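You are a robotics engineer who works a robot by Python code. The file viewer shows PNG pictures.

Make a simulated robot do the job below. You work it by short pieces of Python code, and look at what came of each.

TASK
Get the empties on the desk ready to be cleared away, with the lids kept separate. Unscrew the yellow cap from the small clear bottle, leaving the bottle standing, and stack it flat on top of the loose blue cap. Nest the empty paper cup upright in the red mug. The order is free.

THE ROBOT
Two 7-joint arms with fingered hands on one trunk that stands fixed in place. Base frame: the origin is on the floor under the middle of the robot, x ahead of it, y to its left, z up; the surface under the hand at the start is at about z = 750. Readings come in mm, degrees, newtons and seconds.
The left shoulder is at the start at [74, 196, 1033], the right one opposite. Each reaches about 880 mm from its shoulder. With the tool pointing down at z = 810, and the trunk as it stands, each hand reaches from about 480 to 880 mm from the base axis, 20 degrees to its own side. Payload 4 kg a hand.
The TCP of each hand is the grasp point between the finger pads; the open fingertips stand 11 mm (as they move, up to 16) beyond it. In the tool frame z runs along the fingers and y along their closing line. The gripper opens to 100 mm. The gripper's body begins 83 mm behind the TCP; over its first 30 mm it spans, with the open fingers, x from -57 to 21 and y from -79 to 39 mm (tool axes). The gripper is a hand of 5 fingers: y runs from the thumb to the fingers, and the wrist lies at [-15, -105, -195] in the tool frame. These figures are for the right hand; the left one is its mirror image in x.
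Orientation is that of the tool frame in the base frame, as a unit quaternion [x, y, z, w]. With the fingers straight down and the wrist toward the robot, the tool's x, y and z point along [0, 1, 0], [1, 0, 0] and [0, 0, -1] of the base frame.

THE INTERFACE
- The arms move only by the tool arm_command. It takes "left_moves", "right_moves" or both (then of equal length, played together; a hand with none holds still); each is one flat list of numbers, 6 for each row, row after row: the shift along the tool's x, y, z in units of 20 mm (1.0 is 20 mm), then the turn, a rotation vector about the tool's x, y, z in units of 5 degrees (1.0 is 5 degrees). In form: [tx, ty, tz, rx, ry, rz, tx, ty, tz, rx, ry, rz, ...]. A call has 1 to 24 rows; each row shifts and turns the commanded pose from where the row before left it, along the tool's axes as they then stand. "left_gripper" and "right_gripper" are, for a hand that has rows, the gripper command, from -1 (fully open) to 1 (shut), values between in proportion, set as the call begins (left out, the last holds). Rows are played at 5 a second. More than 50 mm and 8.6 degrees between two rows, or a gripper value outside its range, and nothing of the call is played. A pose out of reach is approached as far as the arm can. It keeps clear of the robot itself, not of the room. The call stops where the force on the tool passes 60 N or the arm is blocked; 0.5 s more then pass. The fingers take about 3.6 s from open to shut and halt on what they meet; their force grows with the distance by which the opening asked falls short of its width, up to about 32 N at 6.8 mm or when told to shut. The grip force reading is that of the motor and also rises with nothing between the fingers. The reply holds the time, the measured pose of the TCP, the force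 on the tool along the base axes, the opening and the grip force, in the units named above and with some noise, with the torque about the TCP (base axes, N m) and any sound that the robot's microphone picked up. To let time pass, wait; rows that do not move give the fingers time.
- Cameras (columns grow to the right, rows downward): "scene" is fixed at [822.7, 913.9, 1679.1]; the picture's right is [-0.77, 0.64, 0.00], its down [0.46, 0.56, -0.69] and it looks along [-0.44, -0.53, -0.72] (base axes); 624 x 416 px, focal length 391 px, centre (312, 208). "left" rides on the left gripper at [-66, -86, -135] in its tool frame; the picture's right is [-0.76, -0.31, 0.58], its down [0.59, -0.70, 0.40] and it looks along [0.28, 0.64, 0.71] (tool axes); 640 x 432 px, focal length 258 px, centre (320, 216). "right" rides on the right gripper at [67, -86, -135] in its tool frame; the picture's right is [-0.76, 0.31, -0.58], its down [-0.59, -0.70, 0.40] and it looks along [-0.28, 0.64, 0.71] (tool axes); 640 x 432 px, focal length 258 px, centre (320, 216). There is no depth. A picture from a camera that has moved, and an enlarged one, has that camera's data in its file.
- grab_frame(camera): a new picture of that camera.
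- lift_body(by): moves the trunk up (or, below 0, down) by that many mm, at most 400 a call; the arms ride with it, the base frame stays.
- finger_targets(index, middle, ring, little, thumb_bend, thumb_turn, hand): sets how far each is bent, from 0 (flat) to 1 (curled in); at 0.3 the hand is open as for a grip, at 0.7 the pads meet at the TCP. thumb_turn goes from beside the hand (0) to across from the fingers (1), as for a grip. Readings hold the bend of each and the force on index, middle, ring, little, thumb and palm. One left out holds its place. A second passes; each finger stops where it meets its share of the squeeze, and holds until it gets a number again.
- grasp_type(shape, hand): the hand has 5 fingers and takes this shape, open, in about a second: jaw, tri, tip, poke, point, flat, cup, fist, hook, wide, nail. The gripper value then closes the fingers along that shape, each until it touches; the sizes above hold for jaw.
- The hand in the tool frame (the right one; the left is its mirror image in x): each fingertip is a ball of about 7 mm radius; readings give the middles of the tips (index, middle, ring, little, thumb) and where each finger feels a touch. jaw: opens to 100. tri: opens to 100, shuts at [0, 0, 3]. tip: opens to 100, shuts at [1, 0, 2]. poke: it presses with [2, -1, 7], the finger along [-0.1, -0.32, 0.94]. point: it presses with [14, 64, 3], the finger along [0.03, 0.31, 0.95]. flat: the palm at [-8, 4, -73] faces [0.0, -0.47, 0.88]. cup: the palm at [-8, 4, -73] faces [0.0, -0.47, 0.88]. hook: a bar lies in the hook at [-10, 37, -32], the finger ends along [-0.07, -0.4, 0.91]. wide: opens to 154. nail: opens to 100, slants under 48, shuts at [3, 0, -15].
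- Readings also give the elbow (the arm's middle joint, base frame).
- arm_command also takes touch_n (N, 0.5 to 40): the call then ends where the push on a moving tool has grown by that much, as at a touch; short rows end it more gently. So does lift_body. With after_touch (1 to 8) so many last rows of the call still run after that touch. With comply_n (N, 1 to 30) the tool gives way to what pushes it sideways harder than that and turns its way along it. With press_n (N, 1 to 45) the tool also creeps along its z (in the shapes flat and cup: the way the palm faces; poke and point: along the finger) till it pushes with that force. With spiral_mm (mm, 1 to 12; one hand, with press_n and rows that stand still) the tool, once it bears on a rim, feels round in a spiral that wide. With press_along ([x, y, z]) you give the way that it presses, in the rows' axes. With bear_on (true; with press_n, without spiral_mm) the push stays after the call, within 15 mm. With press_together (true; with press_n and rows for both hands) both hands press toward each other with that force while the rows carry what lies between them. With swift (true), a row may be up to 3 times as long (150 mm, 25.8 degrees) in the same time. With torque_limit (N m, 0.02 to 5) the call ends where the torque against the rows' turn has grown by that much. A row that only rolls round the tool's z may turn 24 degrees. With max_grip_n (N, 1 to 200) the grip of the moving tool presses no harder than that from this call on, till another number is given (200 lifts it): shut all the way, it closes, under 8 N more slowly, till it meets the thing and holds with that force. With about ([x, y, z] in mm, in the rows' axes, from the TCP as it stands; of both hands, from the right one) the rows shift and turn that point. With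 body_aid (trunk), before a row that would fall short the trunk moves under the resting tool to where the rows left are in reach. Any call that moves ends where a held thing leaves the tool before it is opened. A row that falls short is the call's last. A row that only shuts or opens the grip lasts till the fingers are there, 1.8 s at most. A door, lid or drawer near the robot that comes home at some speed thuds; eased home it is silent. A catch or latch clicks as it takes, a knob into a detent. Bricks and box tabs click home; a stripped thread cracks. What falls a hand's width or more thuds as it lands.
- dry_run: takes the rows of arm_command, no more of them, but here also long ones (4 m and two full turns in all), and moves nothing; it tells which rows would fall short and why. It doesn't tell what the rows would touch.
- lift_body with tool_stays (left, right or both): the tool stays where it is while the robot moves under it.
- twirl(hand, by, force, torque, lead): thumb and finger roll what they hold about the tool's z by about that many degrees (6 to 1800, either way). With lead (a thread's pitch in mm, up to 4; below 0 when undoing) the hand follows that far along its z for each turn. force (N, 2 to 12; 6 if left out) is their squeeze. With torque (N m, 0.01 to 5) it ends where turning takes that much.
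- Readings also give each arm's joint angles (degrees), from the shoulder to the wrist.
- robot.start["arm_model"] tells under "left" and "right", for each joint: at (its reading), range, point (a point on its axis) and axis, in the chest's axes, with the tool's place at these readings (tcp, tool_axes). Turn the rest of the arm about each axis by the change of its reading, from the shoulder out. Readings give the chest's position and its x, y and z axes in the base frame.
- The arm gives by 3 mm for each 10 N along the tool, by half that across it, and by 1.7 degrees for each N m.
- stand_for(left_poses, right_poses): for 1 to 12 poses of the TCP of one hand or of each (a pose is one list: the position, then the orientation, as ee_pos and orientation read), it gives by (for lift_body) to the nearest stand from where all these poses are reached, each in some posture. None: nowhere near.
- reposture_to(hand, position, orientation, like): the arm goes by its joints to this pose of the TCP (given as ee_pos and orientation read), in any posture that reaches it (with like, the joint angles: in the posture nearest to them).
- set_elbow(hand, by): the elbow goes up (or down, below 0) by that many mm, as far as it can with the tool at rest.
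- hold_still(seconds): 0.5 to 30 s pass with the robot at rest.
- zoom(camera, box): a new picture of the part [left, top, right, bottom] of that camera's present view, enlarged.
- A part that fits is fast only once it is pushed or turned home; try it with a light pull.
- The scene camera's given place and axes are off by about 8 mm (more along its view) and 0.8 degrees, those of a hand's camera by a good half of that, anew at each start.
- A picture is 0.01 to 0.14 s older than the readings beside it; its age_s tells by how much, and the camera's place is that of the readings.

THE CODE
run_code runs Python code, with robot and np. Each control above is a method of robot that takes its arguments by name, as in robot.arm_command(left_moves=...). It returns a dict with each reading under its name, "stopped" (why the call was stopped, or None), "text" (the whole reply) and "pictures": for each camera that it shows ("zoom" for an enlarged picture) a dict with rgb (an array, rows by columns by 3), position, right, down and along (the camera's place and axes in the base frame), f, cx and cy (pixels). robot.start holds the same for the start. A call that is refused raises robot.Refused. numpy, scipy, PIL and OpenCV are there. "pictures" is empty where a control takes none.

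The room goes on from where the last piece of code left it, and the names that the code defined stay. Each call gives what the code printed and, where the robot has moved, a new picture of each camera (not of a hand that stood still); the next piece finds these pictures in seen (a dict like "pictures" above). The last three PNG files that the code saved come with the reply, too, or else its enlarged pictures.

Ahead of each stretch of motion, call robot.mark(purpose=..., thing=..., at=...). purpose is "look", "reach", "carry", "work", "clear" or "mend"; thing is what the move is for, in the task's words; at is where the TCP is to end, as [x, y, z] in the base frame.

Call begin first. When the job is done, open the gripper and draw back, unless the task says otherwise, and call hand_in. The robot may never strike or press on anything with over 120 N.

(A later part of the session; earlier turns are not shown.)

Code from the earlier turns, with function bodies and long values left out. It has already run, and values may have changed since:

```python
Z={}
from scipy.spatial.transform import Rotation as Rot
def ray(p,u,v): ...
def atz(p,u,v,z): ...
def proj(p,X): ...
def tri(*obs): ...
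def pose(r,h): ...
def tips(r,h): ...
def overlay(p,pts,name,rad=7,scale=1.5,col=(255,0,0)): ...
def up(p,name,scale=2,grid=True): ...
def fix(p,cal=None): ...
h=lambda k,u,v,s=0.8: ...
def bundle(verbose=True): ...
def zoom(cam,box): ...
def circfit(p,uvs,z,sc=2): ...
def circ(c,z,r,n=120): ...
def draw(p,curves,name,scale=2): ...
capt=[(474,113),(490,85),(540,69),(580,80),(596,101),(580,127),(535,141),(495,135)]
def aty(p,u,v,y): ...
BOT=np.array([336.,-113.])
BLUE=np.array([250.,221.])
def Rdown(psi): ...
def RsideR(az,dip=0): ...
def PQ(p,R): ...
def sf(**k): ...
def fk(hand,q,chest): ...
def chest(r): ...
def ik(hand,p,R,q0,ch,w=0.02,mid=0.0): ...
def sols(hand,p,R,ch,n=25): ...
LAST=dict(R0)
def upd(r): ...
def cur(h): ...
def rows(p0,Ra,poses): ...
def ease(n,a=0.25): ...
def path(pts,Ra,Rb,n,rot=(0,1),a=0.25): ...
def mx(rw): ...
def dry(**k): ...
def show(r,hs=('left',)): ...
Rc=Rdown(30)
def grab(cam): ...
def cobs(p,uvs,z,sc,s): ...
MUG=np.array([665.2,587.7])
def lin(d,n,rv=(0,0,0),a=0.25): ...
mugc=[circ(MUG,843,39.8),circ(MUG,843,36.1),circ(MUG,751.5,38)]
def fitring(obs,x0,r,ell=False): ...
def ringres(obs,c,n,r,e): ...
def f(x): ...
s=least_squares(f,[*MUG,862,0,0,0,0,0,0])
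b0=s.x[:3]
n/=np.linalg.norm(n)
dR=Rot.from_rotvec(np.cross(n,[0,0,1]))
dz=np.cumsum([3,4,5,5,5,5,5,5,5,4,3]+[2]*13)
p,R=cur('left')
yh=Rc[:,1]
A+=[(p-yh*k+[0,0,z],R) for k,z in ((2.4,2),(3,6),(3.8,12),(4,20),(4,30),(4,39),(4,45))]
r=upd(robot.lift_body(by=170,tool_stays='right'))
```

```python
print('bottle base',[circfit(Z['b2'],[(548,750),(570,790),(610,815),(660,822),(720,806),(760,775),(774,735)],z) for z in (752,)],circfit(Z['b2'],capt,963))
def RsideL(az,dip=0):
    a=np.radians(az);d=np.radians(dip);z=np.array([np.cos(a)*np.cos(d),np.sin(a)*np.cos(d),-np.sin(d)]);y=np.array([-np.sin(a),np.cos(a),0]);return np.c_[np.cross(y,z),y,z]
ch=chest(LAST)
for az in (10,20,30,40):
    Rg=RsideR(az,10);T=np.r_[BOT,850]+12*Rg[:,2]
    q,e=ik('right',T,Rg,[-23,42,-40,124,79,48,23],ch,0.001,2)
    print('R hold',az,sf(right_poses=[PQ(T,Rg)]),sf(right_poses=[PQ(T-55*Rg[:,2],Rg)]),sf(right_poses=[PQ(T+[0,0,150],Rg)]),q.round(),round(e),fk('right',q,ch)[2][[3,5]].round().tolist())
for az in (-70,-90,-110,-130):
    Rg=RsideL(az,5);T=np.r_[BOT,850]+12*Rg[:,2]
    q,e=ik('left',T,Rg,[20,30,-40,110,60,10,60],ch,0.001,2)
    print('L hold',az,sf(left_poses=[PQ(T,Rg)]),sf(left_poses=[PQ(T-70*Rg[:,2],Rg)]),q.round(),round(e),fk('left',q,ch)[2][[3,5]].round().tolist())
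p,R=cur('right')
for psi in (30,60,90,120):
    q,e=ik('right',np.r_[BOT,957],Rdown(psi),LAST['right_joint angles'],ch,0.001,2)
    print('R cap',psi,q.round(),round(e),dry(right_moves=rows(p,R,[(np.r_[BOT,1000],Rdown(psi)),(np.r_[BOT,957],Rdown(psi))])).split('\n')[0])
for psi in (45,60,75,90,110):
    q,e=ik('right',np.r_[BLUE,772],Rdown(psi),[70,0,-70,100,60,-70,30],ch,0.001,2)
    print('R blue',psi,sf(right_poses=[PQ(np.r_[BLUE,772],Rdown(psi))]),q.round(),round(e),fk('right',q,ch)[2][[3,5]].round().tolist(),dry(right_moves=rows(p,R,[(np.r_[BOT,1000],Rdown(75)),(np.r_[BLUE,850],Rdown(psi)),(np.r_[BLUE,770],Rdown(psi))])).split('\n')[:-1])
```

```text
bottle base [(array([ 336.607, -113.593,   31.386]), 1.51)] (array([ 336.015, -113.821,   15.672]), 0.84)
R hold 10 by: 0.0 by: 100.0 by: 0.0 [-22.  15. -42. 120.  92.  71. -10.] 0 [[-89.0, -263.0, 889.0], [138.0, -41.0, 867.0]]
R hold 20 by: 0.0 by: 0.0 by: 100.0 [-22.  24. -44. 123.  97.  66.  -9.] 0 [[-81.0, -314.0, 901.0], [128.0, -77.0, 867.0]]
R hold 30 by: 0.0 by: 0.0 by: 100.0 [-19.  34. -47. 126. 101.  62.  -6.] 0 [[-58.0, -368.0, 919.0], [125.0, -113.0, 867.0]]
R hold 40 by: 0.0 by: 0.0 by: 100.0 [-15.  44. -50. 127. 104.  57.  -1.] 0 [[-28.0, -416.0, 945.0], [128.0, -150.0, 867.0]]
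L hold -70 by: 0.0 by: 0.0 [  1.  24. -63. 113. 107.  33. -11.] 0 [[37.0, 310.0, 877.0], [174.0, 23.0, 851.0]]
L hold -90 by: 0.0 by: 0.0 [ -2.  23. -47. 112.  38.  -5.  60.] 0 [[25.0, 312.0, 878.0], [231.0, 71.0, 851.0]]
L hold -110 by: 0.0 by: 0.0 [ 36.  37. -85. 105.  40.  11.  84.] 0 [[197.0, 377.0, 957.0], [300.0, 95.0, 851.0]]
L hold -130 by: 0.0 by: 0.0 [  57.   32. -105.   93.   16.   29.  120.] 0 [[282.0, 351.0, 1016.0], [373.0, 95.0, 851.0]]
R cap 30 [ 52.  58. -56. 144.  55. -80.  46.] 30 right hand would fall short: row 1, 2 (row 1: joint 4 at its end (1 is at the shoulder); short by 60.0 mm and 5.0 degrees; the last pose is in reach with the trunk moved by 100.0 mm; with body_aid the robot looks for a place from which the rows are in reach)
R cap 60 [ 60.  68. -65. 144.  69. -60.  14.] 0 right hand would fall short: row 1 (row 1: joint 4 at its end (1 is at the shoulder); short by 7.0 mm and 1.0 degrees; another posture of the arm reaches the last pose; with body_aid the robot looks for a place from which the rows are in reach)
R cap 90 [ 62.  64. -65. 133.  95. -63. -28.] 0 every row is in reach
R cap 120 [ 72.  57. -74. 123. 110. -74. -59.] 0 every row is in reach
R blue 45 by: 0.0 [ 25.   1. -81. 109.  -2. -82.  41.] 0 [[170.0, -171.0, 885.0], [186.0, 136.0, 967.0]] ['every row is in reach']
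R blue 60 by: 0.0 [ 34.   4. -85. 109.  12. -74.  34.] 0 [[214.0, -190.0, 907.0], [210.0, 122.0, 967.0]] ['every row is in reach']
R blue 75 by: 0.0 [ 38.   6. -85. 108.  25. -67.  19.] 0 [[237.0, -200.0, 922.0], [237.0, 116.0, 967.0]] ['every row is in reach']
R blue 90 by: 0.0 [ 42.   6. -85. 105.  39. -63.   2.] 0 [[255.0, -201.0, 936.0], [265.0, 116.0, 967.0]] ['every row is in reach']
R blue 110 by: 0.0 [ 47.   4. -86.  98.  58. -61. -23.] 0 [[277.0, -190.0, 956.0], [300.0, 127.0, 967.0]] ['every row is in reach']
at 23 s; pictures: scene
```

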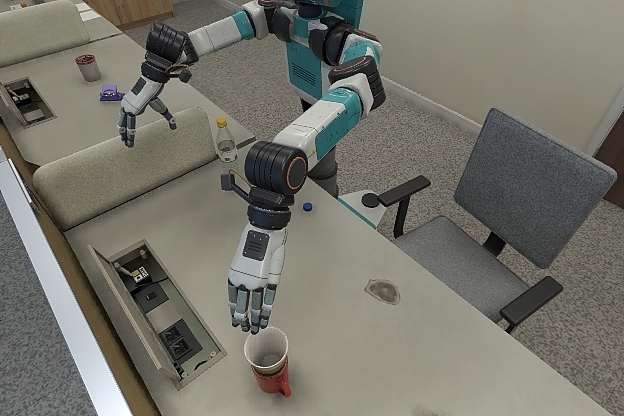

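```python
BOT=np.array([336.3,-113.6])
def handballs(hand):
    B=[]
    def seg(a,b,r0,r1,n=5):
        for k in np.linspace(0,1,n): B.append(np.r_[np.array(a)*(1-k)+np.array(b)*k,r0*(1-k)+r1*k])
    for tip,kn in [((6,56,0),(8,35,-70)),((-11,57,4),(-10,38,-70)),((-28,58,0),(-28,35,-73)),((-43,54,-21),(-46,30,-78))]:
        mid=(np.array(tip)*.6+np.array(kn)*.4)+[0,5,0];seg(tip,mid,8,11);seg(mid,kn,11,12)
        seg(kn,(kn[0],-30,-135),14,16)
    seg((0,-58,3),(0,-58,-20),8,10);seg((0,-58,-20),(3,-30,-95),11,20)
    seg((-15,-30,-135),(-15,-75,-155),40,48);seg((-15,-105,-195),(-15,-105,-195),62,62,1);seg((67,-86,-135),(30,-86,-150),22,12,3)
    B=np.array(B)
    if hand=='left': B[:,0]*=-1
    return B
HB={k:handballs(k) for k in ('left','right')}
def clear(hand,p,R,extra=None):
    X=p+HB[hand][:,:3]@R.T;r=HB[hand][:,3]
    if extra is not None: X=np.r_[X,extra[:,:3]];r=np.r_[r,extra[:,3]]
    rb=np.interp(X[:,2],[750,885,943,963],[33,33,16,16]);d=np.hypot(*(X[:,:2]-BOT).T)-rb
    db=np.where(X[:,2]>963,np.hypot(np.maximum(d,0),X[:,2]-963),d)-r
    dd=np.linalg.norm(X-np.clip(X,[341,-228,750],[900,-199,987]),axis=1)-r
    return np.array([db.min(),dd.min(),(X[:,2]-r-750)[X[:,0]+r>148].min()]).round()
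def armballs(pts):
    return np.array([np.r_[pts[a]*(1-k)+pts[b]*k,55] for a,b in ((1,3),(3,5)) for k in np.linspace(0,1,8)])
def jpath(hand,q0,q1,n=12):
    for k in np.linspace(0,1,n+1):
        q=np.array(q0)*(1-k)+np.array(q1)*k;a,B,pts=fk(hand,q,ch)
        print(round(k,2),a.round(),'z',B[:,2].round(2),'elb',pts[3].round(),'wr',pts[5].round(),clear(hand,a,B,armballs(pts)))
Rg=RsideR(20,8);T=np.r_[BOT,848]+10*Rg[:,2]
print(clear('right',T,Rg),clear('right',T-55*Rg[:,2],Rg))
for (dip,zz,back) in [(8,848,55),(-25,1000,20),(-35,1030,10)]:
    Rp=RsideR(20,dip);Tp=np.r_[T[:2]-back*Rg[:2,2],zz]
    q,e=ik('right',Tp,Rp,[-10,25,-40,124,79,48,23],ch,0.001,2);print(dip,q.round(),e,sf(right_poses=[PQ(Tp,Rp)]))
    jpath('right',LAST['right_joint angles'],q)
```

```text
[11. 17. 47.] [30. 22. 56.]
8 [-27.  31. -48. 125.  90.  72.   0.] 0.012979406653320362 by: 0.0
0.0 [ 602.   46. 1115.] z [ 0. -0. -1.] elb [ 378. -225. 1164.] wr [ 497.   31. 1310.] [171. 122. 353.]
0.08 [ 587.   90. 1052.] z [-0.06  0.17 -0.98] elb [ 366. -236. 1110.] wr [ 500.   20. 1243.] [129.  68. 287.]
0.17 [ 558.  130. 1005.] z [-0.13  0.35 -0.93] elb [ 346. -247. 1059.] wr [ 493.    8. 1178.] [ 87.  20. 237.]
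0.25 [523. 162. 975.] z [-0.19  0.53 -0.82] elb [ 317. -258. 1012.] wr [ 476.   -3. 1116.] [ 45. -15. 207.]
0.33 [488. 182. 961.] z [-0.23  0.7  -0.67] elb [ 282. -269.  972.] wr [ 451.  -14. 1058.] [  2. -40. 167.]
0.42 [458. 188. 959.] z [-0.22  0.85 -0.48] elb [ 240. -280.  937.] wr [ 418.  -25. 1006.] [-40. -18. 132.]
0.5 [436. 178. 961.] z [-0.15  0.95 -0.28] elb [ 194. -291.  911.] wr [378. -36. 961.] [-59.  13. 106.]
0.58 [422. 153. 962.] z [-0.01  1.   -0.09] elb [ 144. -302.  892.] wr [333. -47. 923.] [-35.  44.  87.]
0.67 [411. 113. 956.] z [0.19 0.98 0.06] elb [  93. -312.  883.] wr [284. -58. 893.] [-16.  76.  79.]
0.75 [399.  62. 940.] z [0.41 0.9  0.14] elb [  41. -322.  882.] wr [232. -68. 872.] [ -0. 109.  60.]
0.83 [379.   2. 914.] z [0.64 0.76 0.13] elb [  -9. -333.  889.] wr [179. -78. 860.] [-11.  96.  48.]
0.92 [345. -63. 881.] z [0.82 0.57 0.03] elb [ -57. -343.  905.] wr [126. -87. 856.] [-31.  58.  44.]
1.0 [ 294. -129.  848.] z [ 0.93  0.34 -0.14] elb [-101. -353.  928.] wr [ 75. -97. 860.] [30. 22. 49.]
-25 [-21.  25. -45. 130.  70.  69.  17.] 0.01696114662349616 by: 0.0
0.0 [ 602.   46. 1115.] z [ 0. -0. -1.] elb [ 378. -225. 1164.] wr [ 497.   31. 1310.] [171. 122. 353.]
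0.08 [ 590.   94. 1062.] z [-0.03  0.17 -0.98] elb [ 367. -233. 1113.] wr [ 496.   23. 1250.] [130.  71. 298.]
0.17 [ 565.  137. 1024.] z [-0.08  0.36 -0.93] elb [ 349. -241. 1065.] wr [ 487.   15. 1193.] [ 90.  24. 260.]
0.25 [ 532.  172. 1003.] z [-0.12  0.55 -0.82] elb [ 324. -249. 1020.] wr [ 470.    7. 1139.] [ 50. -12. 215.]
0.33 [499. 194. 997.] z [-0.16  0.72 -0.67] elb [ 292. -257.  979.] wr [ 447.   -2. 1088.] [ 13. -27. 174.]
0.42 [ 468.  202. 1004.] z [-0.16  0.86 -0.48] elb [ 255. -265.  945.] wr [ 418.  -10. 1043.] [-18. -15. 140.]
0.5 [ 443.  194. 1016.] z [-0.12  0.96 -0.26] elb [ 213. -273.  916.] wr [ 384.  -20. 1004.] [-41.  10. 111.]
0.58 [ 425.  170. 1031.] z [-0.02  1.   -0.03] elb [ 167. -281.  895.] wr [346. -29. 970.] [-28.  40.  90.]
0.67 [ 411.  131. 1041.] z [0.12 0.98 0.18] elb [ 119. -289.  881.] wr [305. -38. 943.] [-4. 71. 76.]
0.75 [ 399.   79. 1044.] z [0.3  0.89 0.34] elb [  69. -296.  874.] wr [262. -48. 923.] [ 15. 101.  76.]
0.83 [ 384.   17. 1037.] z [0.5  0.74 0.44] elb [  20. -304.  876.] wr [218. -57. 910.] [  7. 103.  85.]
0.92 [ 361.  -49. 1021.] z [0.69 0.55 0.47] elb [ -29. -312.  884.] wr [174. -67. 904.] [-20.  68.  92.]
1.0 [ 327. -117. 1000.] z [0.85 0.31 0.42] elb [ -75. -319.  901.] wr [131. -76. 904.] [30. 17. 92.]
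-35 [-17.  21. -43. 128.  64.  68.  24.] 0.013520532449649798 by: 0.0
0.0 [ 602.   46. 1115.] z [ 0. -0. -1.] elb [ 378. -225. 1164.] wr [ 497.   31. 1310.] [171. 122. 353.]
0.08 [ 592.   95. 1066.] z [-0.02  0.18 -0.98] elb [ 368. -232. 1115.] wr [ 495.   25. 1253.] [130.  73. 303.]
0.17 [ 569.  140. 1032.] z [-0.06  0.37 -0.93] elb [ 351. -238. 1068.] wr [ 487.   18. 1199.] [ 91.  26. 263.]
0.25 [ 540.  176. 1014.] z [-0.1   0.57 -0.82] elb [ 328. -244. 1024.] wr [ 472.   11. 1147.] [ 53. -13. 219.]
0.33 [ 508.  200. 1012.] z [-0.13  0.74 -0.66] elb [ 298. -250.  984.] wr [ 451.    4. 1099.] [ 17. -30. 179.]
0.42 [ 480.  208. 1020.] z [-0.13  0.88 -0.46] elb [ 263. -256.  949.] wr [ 425.   -4. 1056.] [-18. -20. 144.]
0.5 [ 456.  200. 1035.] z [-0.1   0.97 -0.24] elb [ 223. -263.  920.] wr [ 394.  -12. 1017.] [-42.   8. 115.]
0.58 [ 438.  176. 1051.] z [-0.02  1.   -0.  ] elb [ 179. -269.  897.] wr [359. -21. 984.] [-35.  37.  92.]
0.67 [ 424.  136. 1063.] z [0.11 0.97 0.22] elb [ 133. -275.  881.] wr [321. -30. 956.] [-7. 64. 76.]
0.75 [ 411.   84. 1067.] z [0.27 0.88 0.4 ] elb [  85. -281.  872.] wr [282. -39. 935.] [12. 92. 76.]
0.83 [ 395.   22. 1063.] z [0.45 0.72 0.52] elb [  37. -287.  870.] wr [241. -48. 919.] [  7. 107.  79.]
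0.92 [ 371.  -45. 1050.] z [0.63 0.52 0.58] elb [ -11. -293.  875.] wr [199. -57. 909.] [-9. 76. 90.]
1.0 [ 336. -114. 1030.] z [0.77 0.28 0.57] elb [ -58. -299.  888.] wr [158. -66. 906.] [18. 21. 94.]
at 23 s; pictures: scene
```

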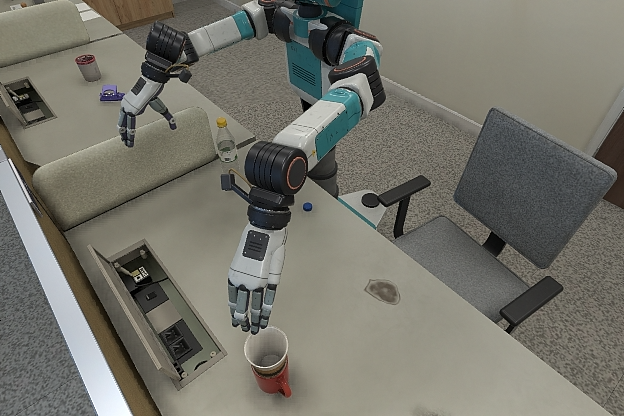

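```python
for az,seed in ((-100,[10,45,-60,110,60,10,60]),(-90,[-10,55,-30,110,80,-10,40]),(-90,[0,70,-50,110,90,10,30])):
    Rg=RsideL(az,8);T=np.r_[BOT,848]+10*Rg[:,2]
    q,e=ik('left',T-75*Rg[:,2],Rg,seed,ch,0.002,0);print(az,q.round(),round(e,1),clear('left',T,Rg))
    jpath('left',LAST['left_joint angles'],q,8)
def sim(hand,q,poses,every=1):
    for i,(p_,R_) in enumerate(poses):
        q,e=ik(hand,p_,R_,q,ch,0.05,0);a,B,pts=fk(hand,q,ch)
        if i%every==0 or i==len(poses)-1: print(i,p_.round(),q.round(),round(e,1),'elb',pts[3].round(),clear(hand,a,B,armballs(pts)))
    return q
p,R=cur('right')
q=sim('right',LAST['right_joint angles'],path([p,[*BOT,1090],[*BOT,1000]],R,Rdown(105),18,rot=(0,.85)),3)
q=sim('right',q,path([[*BOT,1000],[*(BOT+BLUE)/2+[40,0],1020],[*BLUE,950],[*BLUE,772]],Rdown(105),Rdown(100),18),2)
for psi in (75,100,125): print(psi);print(sols('right',np.r_[BLUE,772],Rdown(psi),ch,20))
```

```text
-100 [ 24.  47. -71. 114.  56.   8.  64.] 0.0 [11. 55. 47.]
0.0 [ 666.  588. 1115.] z [-0.03 -0.   -1.  ] elb [ 280.  425. 1286.] wr [ 573.  548. 1312.] [424. 489. 351.]
0.12 [ 592.  699. 1112.] z [-0.    0.12 -0.99] elb [ 220.  473. 1296.] wr [ 501.  622. 1299.] [424. 489. 346.]
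0.25 [ 511.  766. 1056.] z [-0.    0.15 -0.99] elb [ 157.  510. 1282.] wr [ 424.  677. 1240.] [424. 489. 289.]
0.38 [444. 772. 955.] z [ 0.01  0.07 -1.  ] elb [ 102.  532. 1245.] wr [ 357.  695. 1144.] [424. 489. 191.]
0.5 [409. 702. 835.] z [ 0.05 -0.1  -0.99] elb [  64.  540. 1189.] wr [ 311.  661. 1030.] [424. 489.  70.]
0.62 [408. 556. 737.] z [ 0.1  -0.34 -0.93] elb [  48.  532. 1124.] wr [293. 575. 926.] [424. 489. -38.]
0.75 [420. 352. 700.] z [ 0.12 -0.63 -0.77] elb [  57.  510. 1059.] wr [295. 446. 858.] [402. 489. -85.]
0.88 [410. 133. 745.] z [ 0.04 -0.87 -0.49] elb [  88.  474. 1005.] wr [296. 298. 840.] [197. 315. -47.]
1.0 [347. -50. 857.] z [-0.17 -0.98 -0.14] elb [137. 428. 967.] wr [278. 160. 869.] [ 43. 128.  57.]
-90 [ 10.  44. -61. 119. 107.  11.   5.] 0.0 [11. 65. 47.]
0.0 [ 666.  588. 1115.] z [-0.03 -0.   -1.  ] elb [ 280.  425. 1286.] wr [ 573.  548. 1312.] [424. 489. 351.]
0.12 [ 599.  677. 1092.] z [-0.01  0.07 -1.  ] elb [ 221.  474. 1290.] wr [ 504.  620. 1285.] [424. 489. 330.]
0.25 [ 522.  726. 1024.] z [-0.02  0.05 -1.  ] elb [ 159.  511. 1273.] wr [ 429.  671. 1218.] [424. 489. 263.]
0.38 [452. 717. 922.] z [-0.02 -0.05 -1.  ] elb [ 103.  533. 1236.] wr [ 358.  684. 1120.] [424. 489. 157.]
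0.5 [405. 640. 810.] z [ 0.01 -0.23 -0.97] elb [  60.  540. 1181.] wr [ 304.  647. 1008.] [424. 489.  40.]
0.62 [385. 498. 725.] z [ 0.06 -0.46 -0.89] elb [  35.  531. 1117.] wr [273. 558. 907.] [424. 489. -53.]
0.75 [382. 311. 699.] z [ 0.09 -0.69 -0.72] elb [  31.  506. 1050.] wr [260. 428. 843.] [366. 487. -87.]
0.88 [373. 116. 746.] z [ 0.08 -0.89 -0.46] elb [ 48. 467. 989.] wr [252. 281. 831.] [179. 297. -45.]
1.0 [336. -49. 857.] z [-0.   -0.99 -0.14] elb [ 82. 417. 941.] wr [231. 146. 869.] [ 43. 139.  57.]
-90 [ 13.  45. -65. 119. 105.  13.   8.] 0.0 [11. 65. 47.]
0.0 [ 666.  588. 1115.] z [-0.03 -0.   -1.  ] elb [ 280.  425. 1286.] wr [ 573.  548. 1312.] [424. 489. 351.]
0.12 [ 599.  678. 1095.] z [-0.01  0.08 -1.  ] elb [ 221.  474. 1292.] wr [ 504.  619. 1287.] [424. 489. 332.]
0.25 [ 523.  729. 1028.] z [-0.01  0.06 -1.  ] elb [ 159.  510. 1275.] wr [ 429.  671. 1221.] [424. 489. 266.]
0.38 [454. 721. 926.] z [-0.   -0.04 -1.  ] elb [ 103.  533. 1238.] wr [ 358.  684. 1123.] [424. 489. 162.]
0.5 [408. 644. 813.] z [ 0.03 -0.22 -0.98] elb [  61.  540. 1184.] wr [ 305.  647. 1010.] [424. 489.  44.]
0.62 [390. 500. 727.] z [ 0.07 -0.45 -0.89] elb [  38.  531. 1119.] wr [275. 557. 908.] [424. 489. -51.]
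0.75 [387. 312. 700.] z [ 0.1  -0.69 -0.72] elb [  36.  507. 1053.] wr [263. 427. 844.] [367. 487. -84.]
0.88 [377. 116. 747.] z [ 0.09 -0.89 -0.46] elb [ 56. 470. 993.] wr [254. 280. 832.] [178. 297. -44.]
1.0 [336. -49. 857.] z [-0.   -0.99 -0.14] elb [ 92. 421. 947.] wr [231. 146. 869.] [ 43. 139.  57.]
0 [ 599.   43. 1116.] [  84.   10.  -58.   87.   43. -102.   57.] 0.0 elb [ 377. -231. 1163.] [172. 121. 354.]
3 [ 558.   18. 1111.] [ 80.  19. -55. 100.  51. -98.  45.] 0.0 elb [ 364. -283. 1142.] [180. 109. 337.]
6 [ 495.  -19. 1101.] [ 73.  30. -48. 113.  67. -92.  24.] 0.0 elb [ 334. -347. 1116.] [168. 121. 311.]
9 [ 434.  -56. 1085.] [ 66.  38. -42. 120.  85. -90.   0.] 0.0 elb [ 299. -392. 1095.] [126. 122. 290.]
12 [ 375.  -91. 1059.] [ 59.  44. -37. 123. 100. -92. -25.] 0.0 elb [ 266. -419. 1075.] [ 94.  78. 270.]
15 [ 338. -112. 1016.] [ 50.  49. -36. 128. 102. -91. -35.] 0.0 elb [ 227. -443. 1056.] [ 57.  32. 251.]
17 [ 336. -114. 1000.] [ 48.  50. -36. 129. 100. -90. -37.] 0.0 elb [ 219. -446. 1051.] [ 45.  23. 238.]
0 [ 336. -106. 1001.] [ 48.  49. -37. 129. 100. -90. -36.] 0.0 elb [ 224. -441. 1049.] [ 41.  30. 239.]
2 [ 335.  -68. 1005.] [ 51.  42. -41. 129.  96. -90. -30.] 0.0 elb [ 251. -412. 1041.] [ 31.  68. 236.]
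4 [ 329.   -2. 1007.] [ 55.  32. -47. 128.  89. -90. -20.] 0.0 elb [ 289. -358. 1032.] [ 49.  58. 227.]
6 [ 316.   67. 1003.] [ 58.  21. -54. 125.  81. -89. -13.] 0.0 elb [ 315. -296. 1026.] [ 90.  18. 221.]
8 [294. 132. 987.] [ 58.  12. -61. 122.  72. -87.  -7.] 0.0 elb [ 323. -239. 1016.] [ 50. -19. 211.]
10 [269. 183. 947.] [ 55.   5. -68. 118.  63. -83.  -4.] 0.0 elb [ 312. -199.  995.] [  9. -25. 185.]
12 [256. 210. 883.] [ 49.   4. -75. 113.  55. -77.  -6.] 0.0 elb [ 289. -189.  968.] [ -9.  -2. 121.]
14 [251. 219. 818.] [ 44.   4. -79. 107.  49. -70. -10.] 0.0 elb [ 266. -192.  945.] [-5. 20. 56.]
16 [250. 221. 779.] [ 42.   5. -81. 103.  47. -65. -13.] 0.0 elb [ 254. -194.  935.] [ 4. 32. 17.]
17 [250. 221. 772.] [ 41.   5. -82. 102.  47. -64. -13.] 0.0 elb [ 251. -195.  933.] [ 5. 35. 10.]
75
[[  28.    4.  -76.  108. -159.   72. -172.  186. -190.  892.]
 [  31.    5.  -79.  108.   22.  -71.   12.  203. -194.  900.]
 [  33.    5.  -80.  108. -157.   70. -167.  210. -195.  904.]
 [  41.    6.  -88.  108.   26.  -66.   23.  250. -201.  932.]
 [  51.    6.  -96.  108.   28.  -62.   32.  288. -199.  966.]
 [  55.    5. -100.  108. -151.   59. -143.  305. -195.  986.]
 [  79.   -4. -122.  108. -152.   46. -112.  363. -144. 1103.]
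 [ 100.  -22. -139.  108.   15.  -35.  110.  348.  -49. 1215.]]
100
[[  21.   -2.  -62.  102. -145.   80.  148.  153. -157.  880.]
 [  35.    4.  -76.  102.   44.  -69.  -18.  225. -188.  914.]
 [  39.    4.  -79.  102. -134.   66.  165.  241. -193.  925.]
 [  56.    5.  -97.  102.   53.  -52.   -1.  310. -196.  993.]
 [  67.    3. -107.  102. -125.   43. -172.  340. -185. 1040.]
 [  67.    3. -108.  102. -125.   42. -171.  343. -183. 1044.]
 [  71.    1. -111.  102.   55.  -39.   12.  351. -176. 1062.]
 [  91.  -11. -131.  102.   43.  -19.   47.  369. -109. 1171.]
 [ 100.  -19. -139.  102.   12.  -12.   89.  355.  -66. 1215.]
 [ 102.  -22. -141.  102.   -3.  -12.  107.  349.  -52. 1227.]]
125
[[  21.  -10.  -54.   92. -137.   93.  119.  153. -114.  888.]
 [   9.  -20.  -41.   92. -153.  102.  106.   91.  -61.  890.]
 [  43.    0.  -79.   92. -115.   71.  135.  263. -168.  943.]
 [  45.    1.  -80.   92.   66.  -70.  -44.  267. -169.  947.]
 [  54.    1.  -90.   92.   73.  -61.  -41.  301. -174.  982.]
 [  59.    1.  -96.   92.   78.  -55.  -39.  319. -172. 1007.]
 [  64.    0. -101.   92.  -98.   50.  142.  334. -168. 1030.]
 [  65.    0. -102.   92.  -97.   48.  143.  337. -167. 1036.]
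 [  91.  -12. -130.   92.  -59.   19.  132.  366.  -99. 1169.]]
at 23 s; pictures: none, as the robot has not moved
```

```python
p,R=cur('left');Rg=RsideL(-100,8);T=np.r_[BOT,848]+10*Rg[:,2];Tp=T-75*Rg[:,2]
for via,rot in [([[450,300,1020],[365,60,880]],(0,.9)),([[380,450,1020],[365,60,880]],(0,.9)),([[350,520,1000],[365,60,880]],(0.1,.9)),([[480,350,950],[365,60,880]],(0,.8))]:
    A=path([p,*via,Tp],R,Rg,24,rot=rot,a=0.15);rw=rows(p,R,A);print(mx(rw),dry(left_moves=rw).split('\n')[:-1])
print()
for seed in ([85,65,-85,128,100,-45,-25],[110,55,-105,128,100,-30,-25]):
    q,e=ik('right',np.r_[BOT,1005],Rdown(105),seed,ch,0.002,0);print(q.round(),e)
    jpath('right',LAST['right_joint angles'],q,5)
    sim('right',q,path([[*BOT,1000],[*(BOT+BLUE)/2+[20,0],1010],[*BLUE,950],[*BLUE,772]],Rdown(105),Rdown(90),18),2)
```

```text
(24, np.float64(36.5), np.float64(4.7)) ['every row is in reach']
(24, np.float64(38.7), np.float64(4.7)) ['every row is in reach']
(24, np.float64(40.5), np.float64(5.3)) ['every row is in reach']
(24, np.float64(36.6), np.float64(5.3)) ['left hand would fall short: row 14, 15, 16, 17, 18, 19, 20, 21, 22, 23 (row 14: joint 1, 5 at its end (1 is at the shoulder); short by 25.0 mm and 4.0 degrees; another posture of the arm reaches the last pose; with body_aid the robot looks for a place from which the rows are in reach)']

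[ 87.  63. -84. 129. 114. -65. -45.] 6.0234414434055676e-05
0.0 [ 602.   46. 1115.] z [ 0. -0. -1.] elb [ 378. -225. 1164.] wr [ 497.   31. 1310.] [171. 122. 353.]
0.2 [ 572.    6. 1087.] z [-0.03 -0.15 -0.99] elb [ 367. -287. 1167.] wr [ 489.  -21. 1291.] [200. 134. 321.]
0.4 [ 528.  -36. 1057.] z [-0.02 -0.25 -0.97] elb [ 345. -346. 1171.] wr [ 473.  -72. 1269.] [167. 136. 286.]
0.6 [ 472.  -72. 1030.] z [ 0.01 -0.26 -0.97] elb [ 312. -401. 1176.] wr [ 450. -122. 1246.] [121.  83. 256.]
0.8 [ 407. -100. 1011.] z [ 0.02 -0.17 -0.98] elb [ 270. -448. 1181.] wr [ 418. -169. 1222.] [ 79.  44. 240.]
1.0 [ 336. -114. 1005.] z [ 0. -0. -1.] elb [ 220. -487. 1187.] wr [ 378. -211. 1200.] [ 49.  25. 243.]
0 [ 335. -106. 1000.] [ 87.  62. -84. 129. 112. -64. -43.] 0.0 elb [ 225. -484. 1185.] [ 41.  30. 238.]
2 [ 330.  -69. 1002.] [ 88.  56. -85. 130. 108. -61. -34.] 0.0 elb [ 253. -463. 1185.] [ 28.  67. 240.]
4 [ 319.   -4. 1002.] [ 89.  45. -87. 131. 100. -57. -19.] 0.0 elb [ 300. -418. 1186.] [ 44. 131. 240.]
6 [304.  64. 997.] [ 90.  33. -89. 129.  90. -54.  -4.] 0.0 elb [ 341. -356. 1185.] [103. 146. 235.]
8 [285. 129. 983.] [ 89.  20. -91. 126.  80. -54.  10.] 0.0 elb [ 368. -287. 1176.] [159. 135. 221.]
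10 [264. 183. 945.] [ 84.  10. -94. 121.  68. -54.  19.] 0.0 elb [ 375. -227. 1147.] [126. 105. 183.]
12 [254. 210. 882.] [ 77.   5. -99. 116.  57. -53.  24.] 0.0 elb [ 366. -198. 1102.] [ 77.  60. 120.]
14 [251. 219. 817.] [  70.    4. -104.  110.   48.  -49.   25.] 0.0 elb [ 350. -189. 1059.] [28. 18. 55.]
16 [250. 221. 779.] [  66.    4. -106.  105.   44.  -47.   25.] 0.0 elb [ 338. -188. 1036.] [ 1. -5. 17.]
17 [250. 221. 772.] [  65.    4. -107.  105.   43.  -46.   25.] 0.0 elb [ 336. -188. 1032.] [-4. -9. 10.]
[ 107.   62. -106.  129.  120.  -56.  -49.] 9.17727491081196e-05
0.0 [ 602.   46. 1115.] z [ 0. -0. -1.] elb [ 378. -225. 1164.] wr [ 497.   31. 1310.] [171. 122. 353.]
0.2 [ 572.   10. 1094.] z [ 0.01 -0.2  -0.98] elb [ 369. -286. 1187.] wr [ 483.  -10. 1297.] [213. 153. 330.]
0.4 [ 530.  -33. 1064.] z [ 0.05 -0.33 -0.94] elb [ 348. -344. 1208.] wr [ 467.  -57. 1276.] [176. 142. 292.]
0.6 [ 473.  -75. 1034.] z [ 0.07 -0.33 -0.94] elb [ 315. -398. 1225.] wr [ 447. -109. 1251.] [129.  85. 256.]
0.8 [ 406. -104. 1011.] z [ 0.05 -0.22 -0.97] elb [ 272. -445. 1235.] wr [ 417. -163. 1226.] [ 72.  43. 237.]
1.0 [ 336. -114. 1005.] z [ 0. -0. -1.] elb [ 220. -485. 1237.] wr [ 378. -211. 1200.] [ 49.  25. 243.]
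0 [ 335. -106. 1000.] [ 106.   61. -106.  129.  119.  -55.  -48.] 0.0 elb [ 226. -481. 1237.] [ 41.  30. 238.]
2 [ 330.  -69. 1002.] [ 107.   55. -106.  130.  115.  -50.  -40.] 0.0 elb [ 253. -460. 1246.] [ 28.  67. 240.]
4 [ 319.   -4. 1002.] [ 108.   43. -107.  131.  108.  -43.  -24.] 0.0 elb [ 299. -411. 1262.] [ 44. 131. 240.]
6 [304.  64. 997.] [ 109.   30. -108.  129.   98.  -37.   -6.] 0.0 elb [ 338. -344. 1278.] [103. 186. 235.]
8 [285. 129. 983.] [ 108.   17. -108.  126.   85.  -35.   13.] 0.0 elb [ 364. -271. 1277.] [167. 198. 221.]
10 [264. 183. 945.] [ 101.    7. -108.  121.   71.  -37.   28.] 0.0 elb [ 379. -209. 1242.] [172. 182. 183.]
12 [254. 210. 882.] [  92.    2. -111.  116.   57.  -39.   36.] 0.0 elb [ 380. -176. 1181.] [123. 135. 120.]
14 [251. 219. 817.] [  82.   -0. -115.  110.   47.  -39.   38.] 0.0 elb [ 371. -165. 1124.] [70. 86. 55.]
16 [250. 221. 779.] [  77.   -1. -117.  105.   42.  -38.   39.] 0.0 elb [ 362. -163. 1094.] [42. 57. 17.]
17 [250. 221. 772.] [  76.   -1. -117.  105.   41.  -38.   39.] 0.0 elb [ 360. -163. 1088.] [37. 52. 10.]
at 23 s; pictures: scene
```

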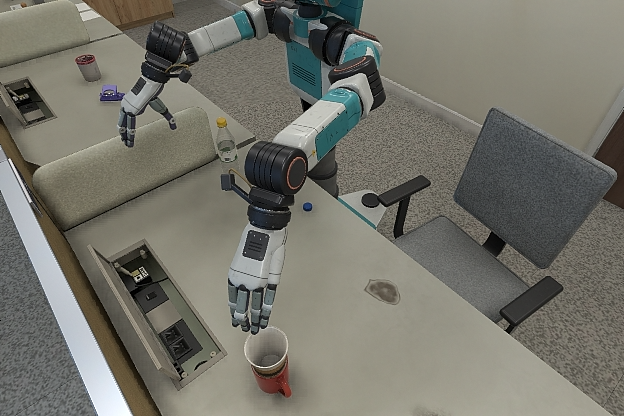

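```python
A=path([p,[400,420,1020],[365,60,880],Tp],R,Rg,24,rot=(0,.9),a=0.15);rw=rows(p,R,A);d=dry(left_moves=rw);print(d)
if d.startswith('every row'):
    robot.mark(purpose='reach',thing='small clear bottle',at=[float(v) for v in T])
    r=upd(robot.arm_command(left_moves=rw));show(r);print(Tp)
    Z['L5']=grab('left');Z['b3']=zoom('scene',[170,105,320,205])
    botc=[circ(BOT,963,15.6),circ(BOT,951,15.6),circ(BOT,860,33),circ(BOT,752,31.4)]
    draw(Z['L5'],botc,'a.png');draw(Z['b3'],botc,'b.png');
```

```text
every row is in reach
left fingertips at the last pose, as now bent (base frame): [[402.0, -62.0, 862.0], [403.0, -64.0, 845.0], [405.0, -58.0, 829.0], [405.0, -35.0, 817.0], [290.0, -45.0, 857.0]]
t 28.1 stopped None
  left_ee_pos: [348.1, -52.7, 857.8]
  left_orientation: [0.576, 0.488, -0.503, 0.42]
  left_contact_force: [-0.4, -0.6, -0.1]
  left_wrist_torque: [-0.01, 0.0, -0.03]
  left_grip_width: 99.9
  left_finger_force: 0.0
  left_shape: jaw
  left_bend: [0.3, 0.3, 0.29, 0.3, 0.26, 0.97]
  left_finger forces: [0.1, 0.0, 0.0, 0.0, 0.0, 0.0]
  left_fingertips: [[-5.6, 56.1, -0.6], [10.8, 56.6, 5.2], [28.1, 58.2, -0.3], [43.2, 53.9, -21.1], [-0.6, -58.5, 2.9]]
  left_joint angles: [-1.0, 32.7, -37.5, 113.4, 96.4, -20.1, 10.2]
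  left_elbow: [39.3, 367.4, 903.7]
  left joints allow a turn about the tool's z of: [0.0, 0.0]
  trunk travel left (down, up): [-403.0, 344.0]
  chest position: [16.1, 1.0, 1206.7]
  chest axes: [[0.9984, -0.0001, -0.0566], [0.0001, 1.0, -0.0001], [0.0566, 0.0001, 0.9984]]
[347.477 -50.21  857.046]
at 28 s; pictures: scene, left, a.png, b.png
```

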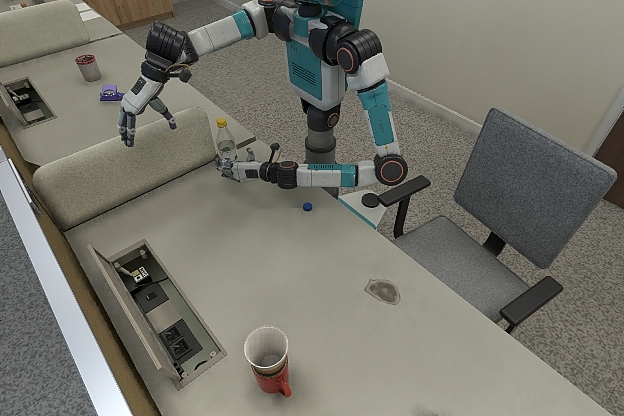

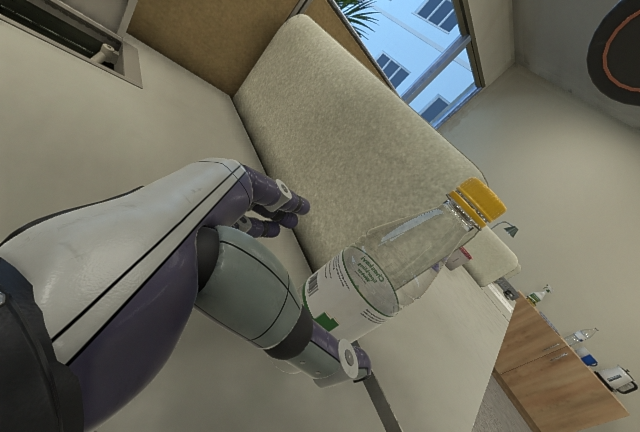

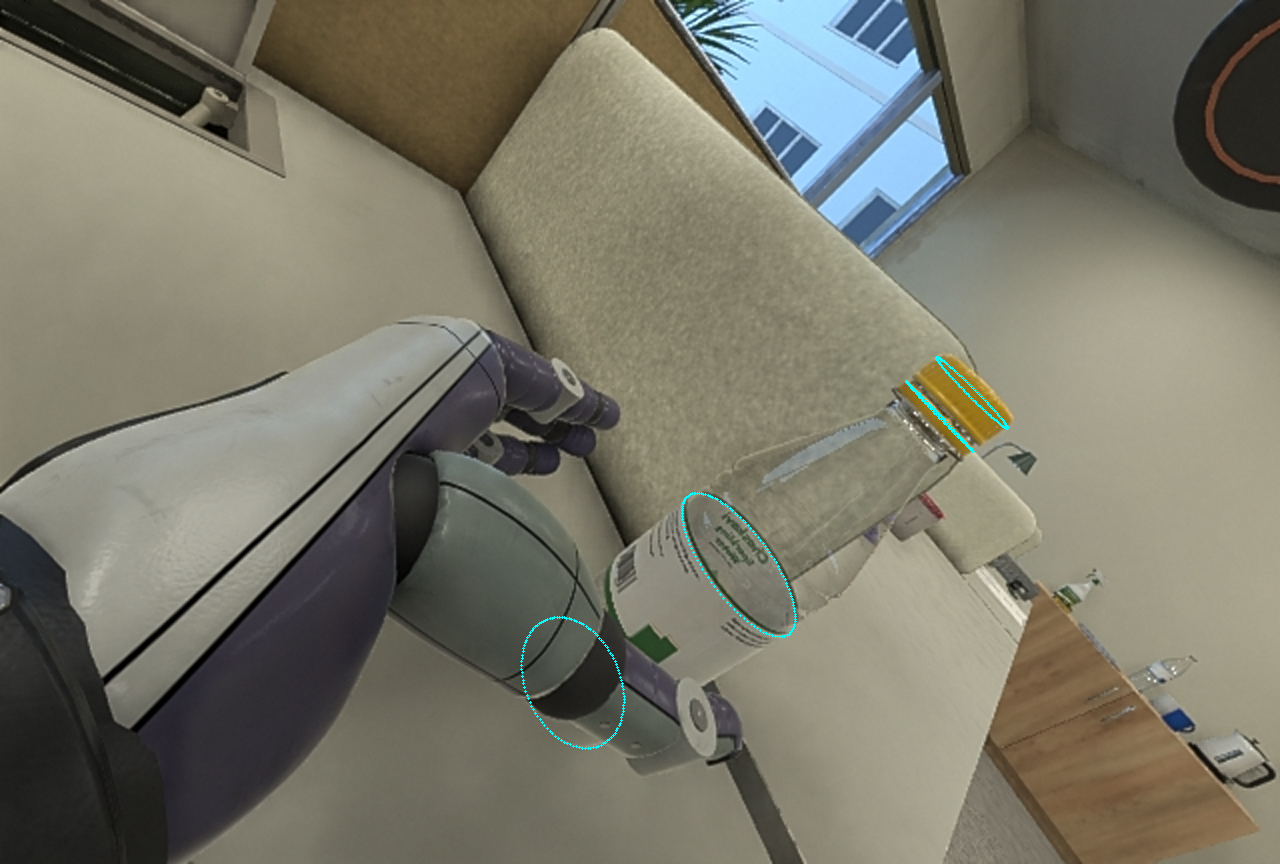

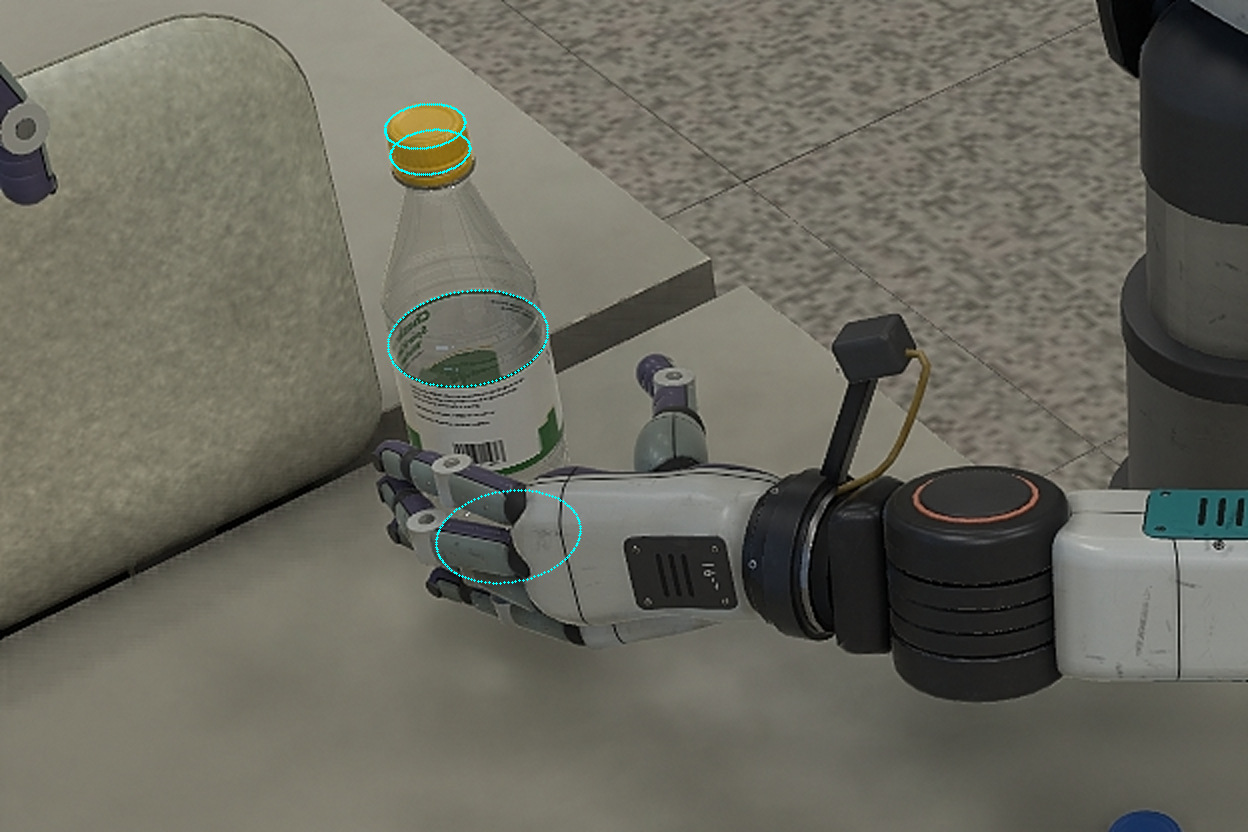

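```python
Z['capL']=zoom('left',[420,168,528,241])
p,R=cur('left');T=np.r_[BOT,846]+6*Rg[:,2]
r=upd(robot.arm_command(left_moves=lin(R.T@(T-p),7,a=0.4)));print(r['left_ee_pos'],T,r['left_finger forces'],r['stopped'])
r=upd(robot.arm_command(left_moves=[0]*6*3,left_gripper=1,max_grip_n=14));show(r)
Z['L6']=grab('left');Z['b4']=zoom('scene',[170,105,320,205])
draw(Z['L6'],botc,'a.png');draw(Z['b4'],botc,'b.png');draw(Z['capL'],botc,'c.png');
```

```text
[335.0, -117.5, 844.1] [ 335.268 -119.451  845.165] [0.0, 0.0, 0.0, 0.0, 0.1, 0.0] None
t 33.4 stopped None
  left_ee_pos: [334.8, -117.4, 844.1]
  left_orientation: [0.575, 0.488, -0.503, 0.421]
  left_contact_force: [-0.2, -1.1, -0.1]
  left_mean force: [0.11, 0.05, 0.08]
  left_wrist_torque: [-0.02, -0.02, 0.0]
  left_grip_width: 50.3
  left_finger_force: 14.5
  left_shape: jaw
  left_bend: [0.5, 0.51, 0.51, 0.52, 0.49, 0.99]
  left_finger forces: [10.2, 4.4, 2.6, 0.4, 16.7, 0.1]
  left_fingertips: [[-6.1, 30.2, 3.9], [12.0, 30.9, 4.4], [28.4, 32.9, -0.3], [42.4, 32.5, -11.9], [-1.3, -36.9, 4.2]]
  left_touch: [[-7.4, 28.5, -14.2], [11.5, 26.0, 2.9], [28.2, 26.9, -0.8], [41.5, 27.1, -10.3], [-0.5, -33.5, -2.6]]
  left_joint angles: [0.9, 25.0, -44.6, 110.3, 79.3, -16.2, 21.1]
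  left_elbow: [48.2, 320.4, 881.9]
  left joints allow a turn about the tool's z of: [0.0, 0.0]
  trunk travel left (down, up): [-403.0, 344.0]
  chest position: [16.1, 1.0, 1206.7]
  chest axes: [[0.9984, -0.0001, -0.0566], [0.0001, 1.0, 0.0], [0.0566, 0.0, 0.9984]]
at 33 s; pictures: scene, left, a.png, b.png, c.png
```

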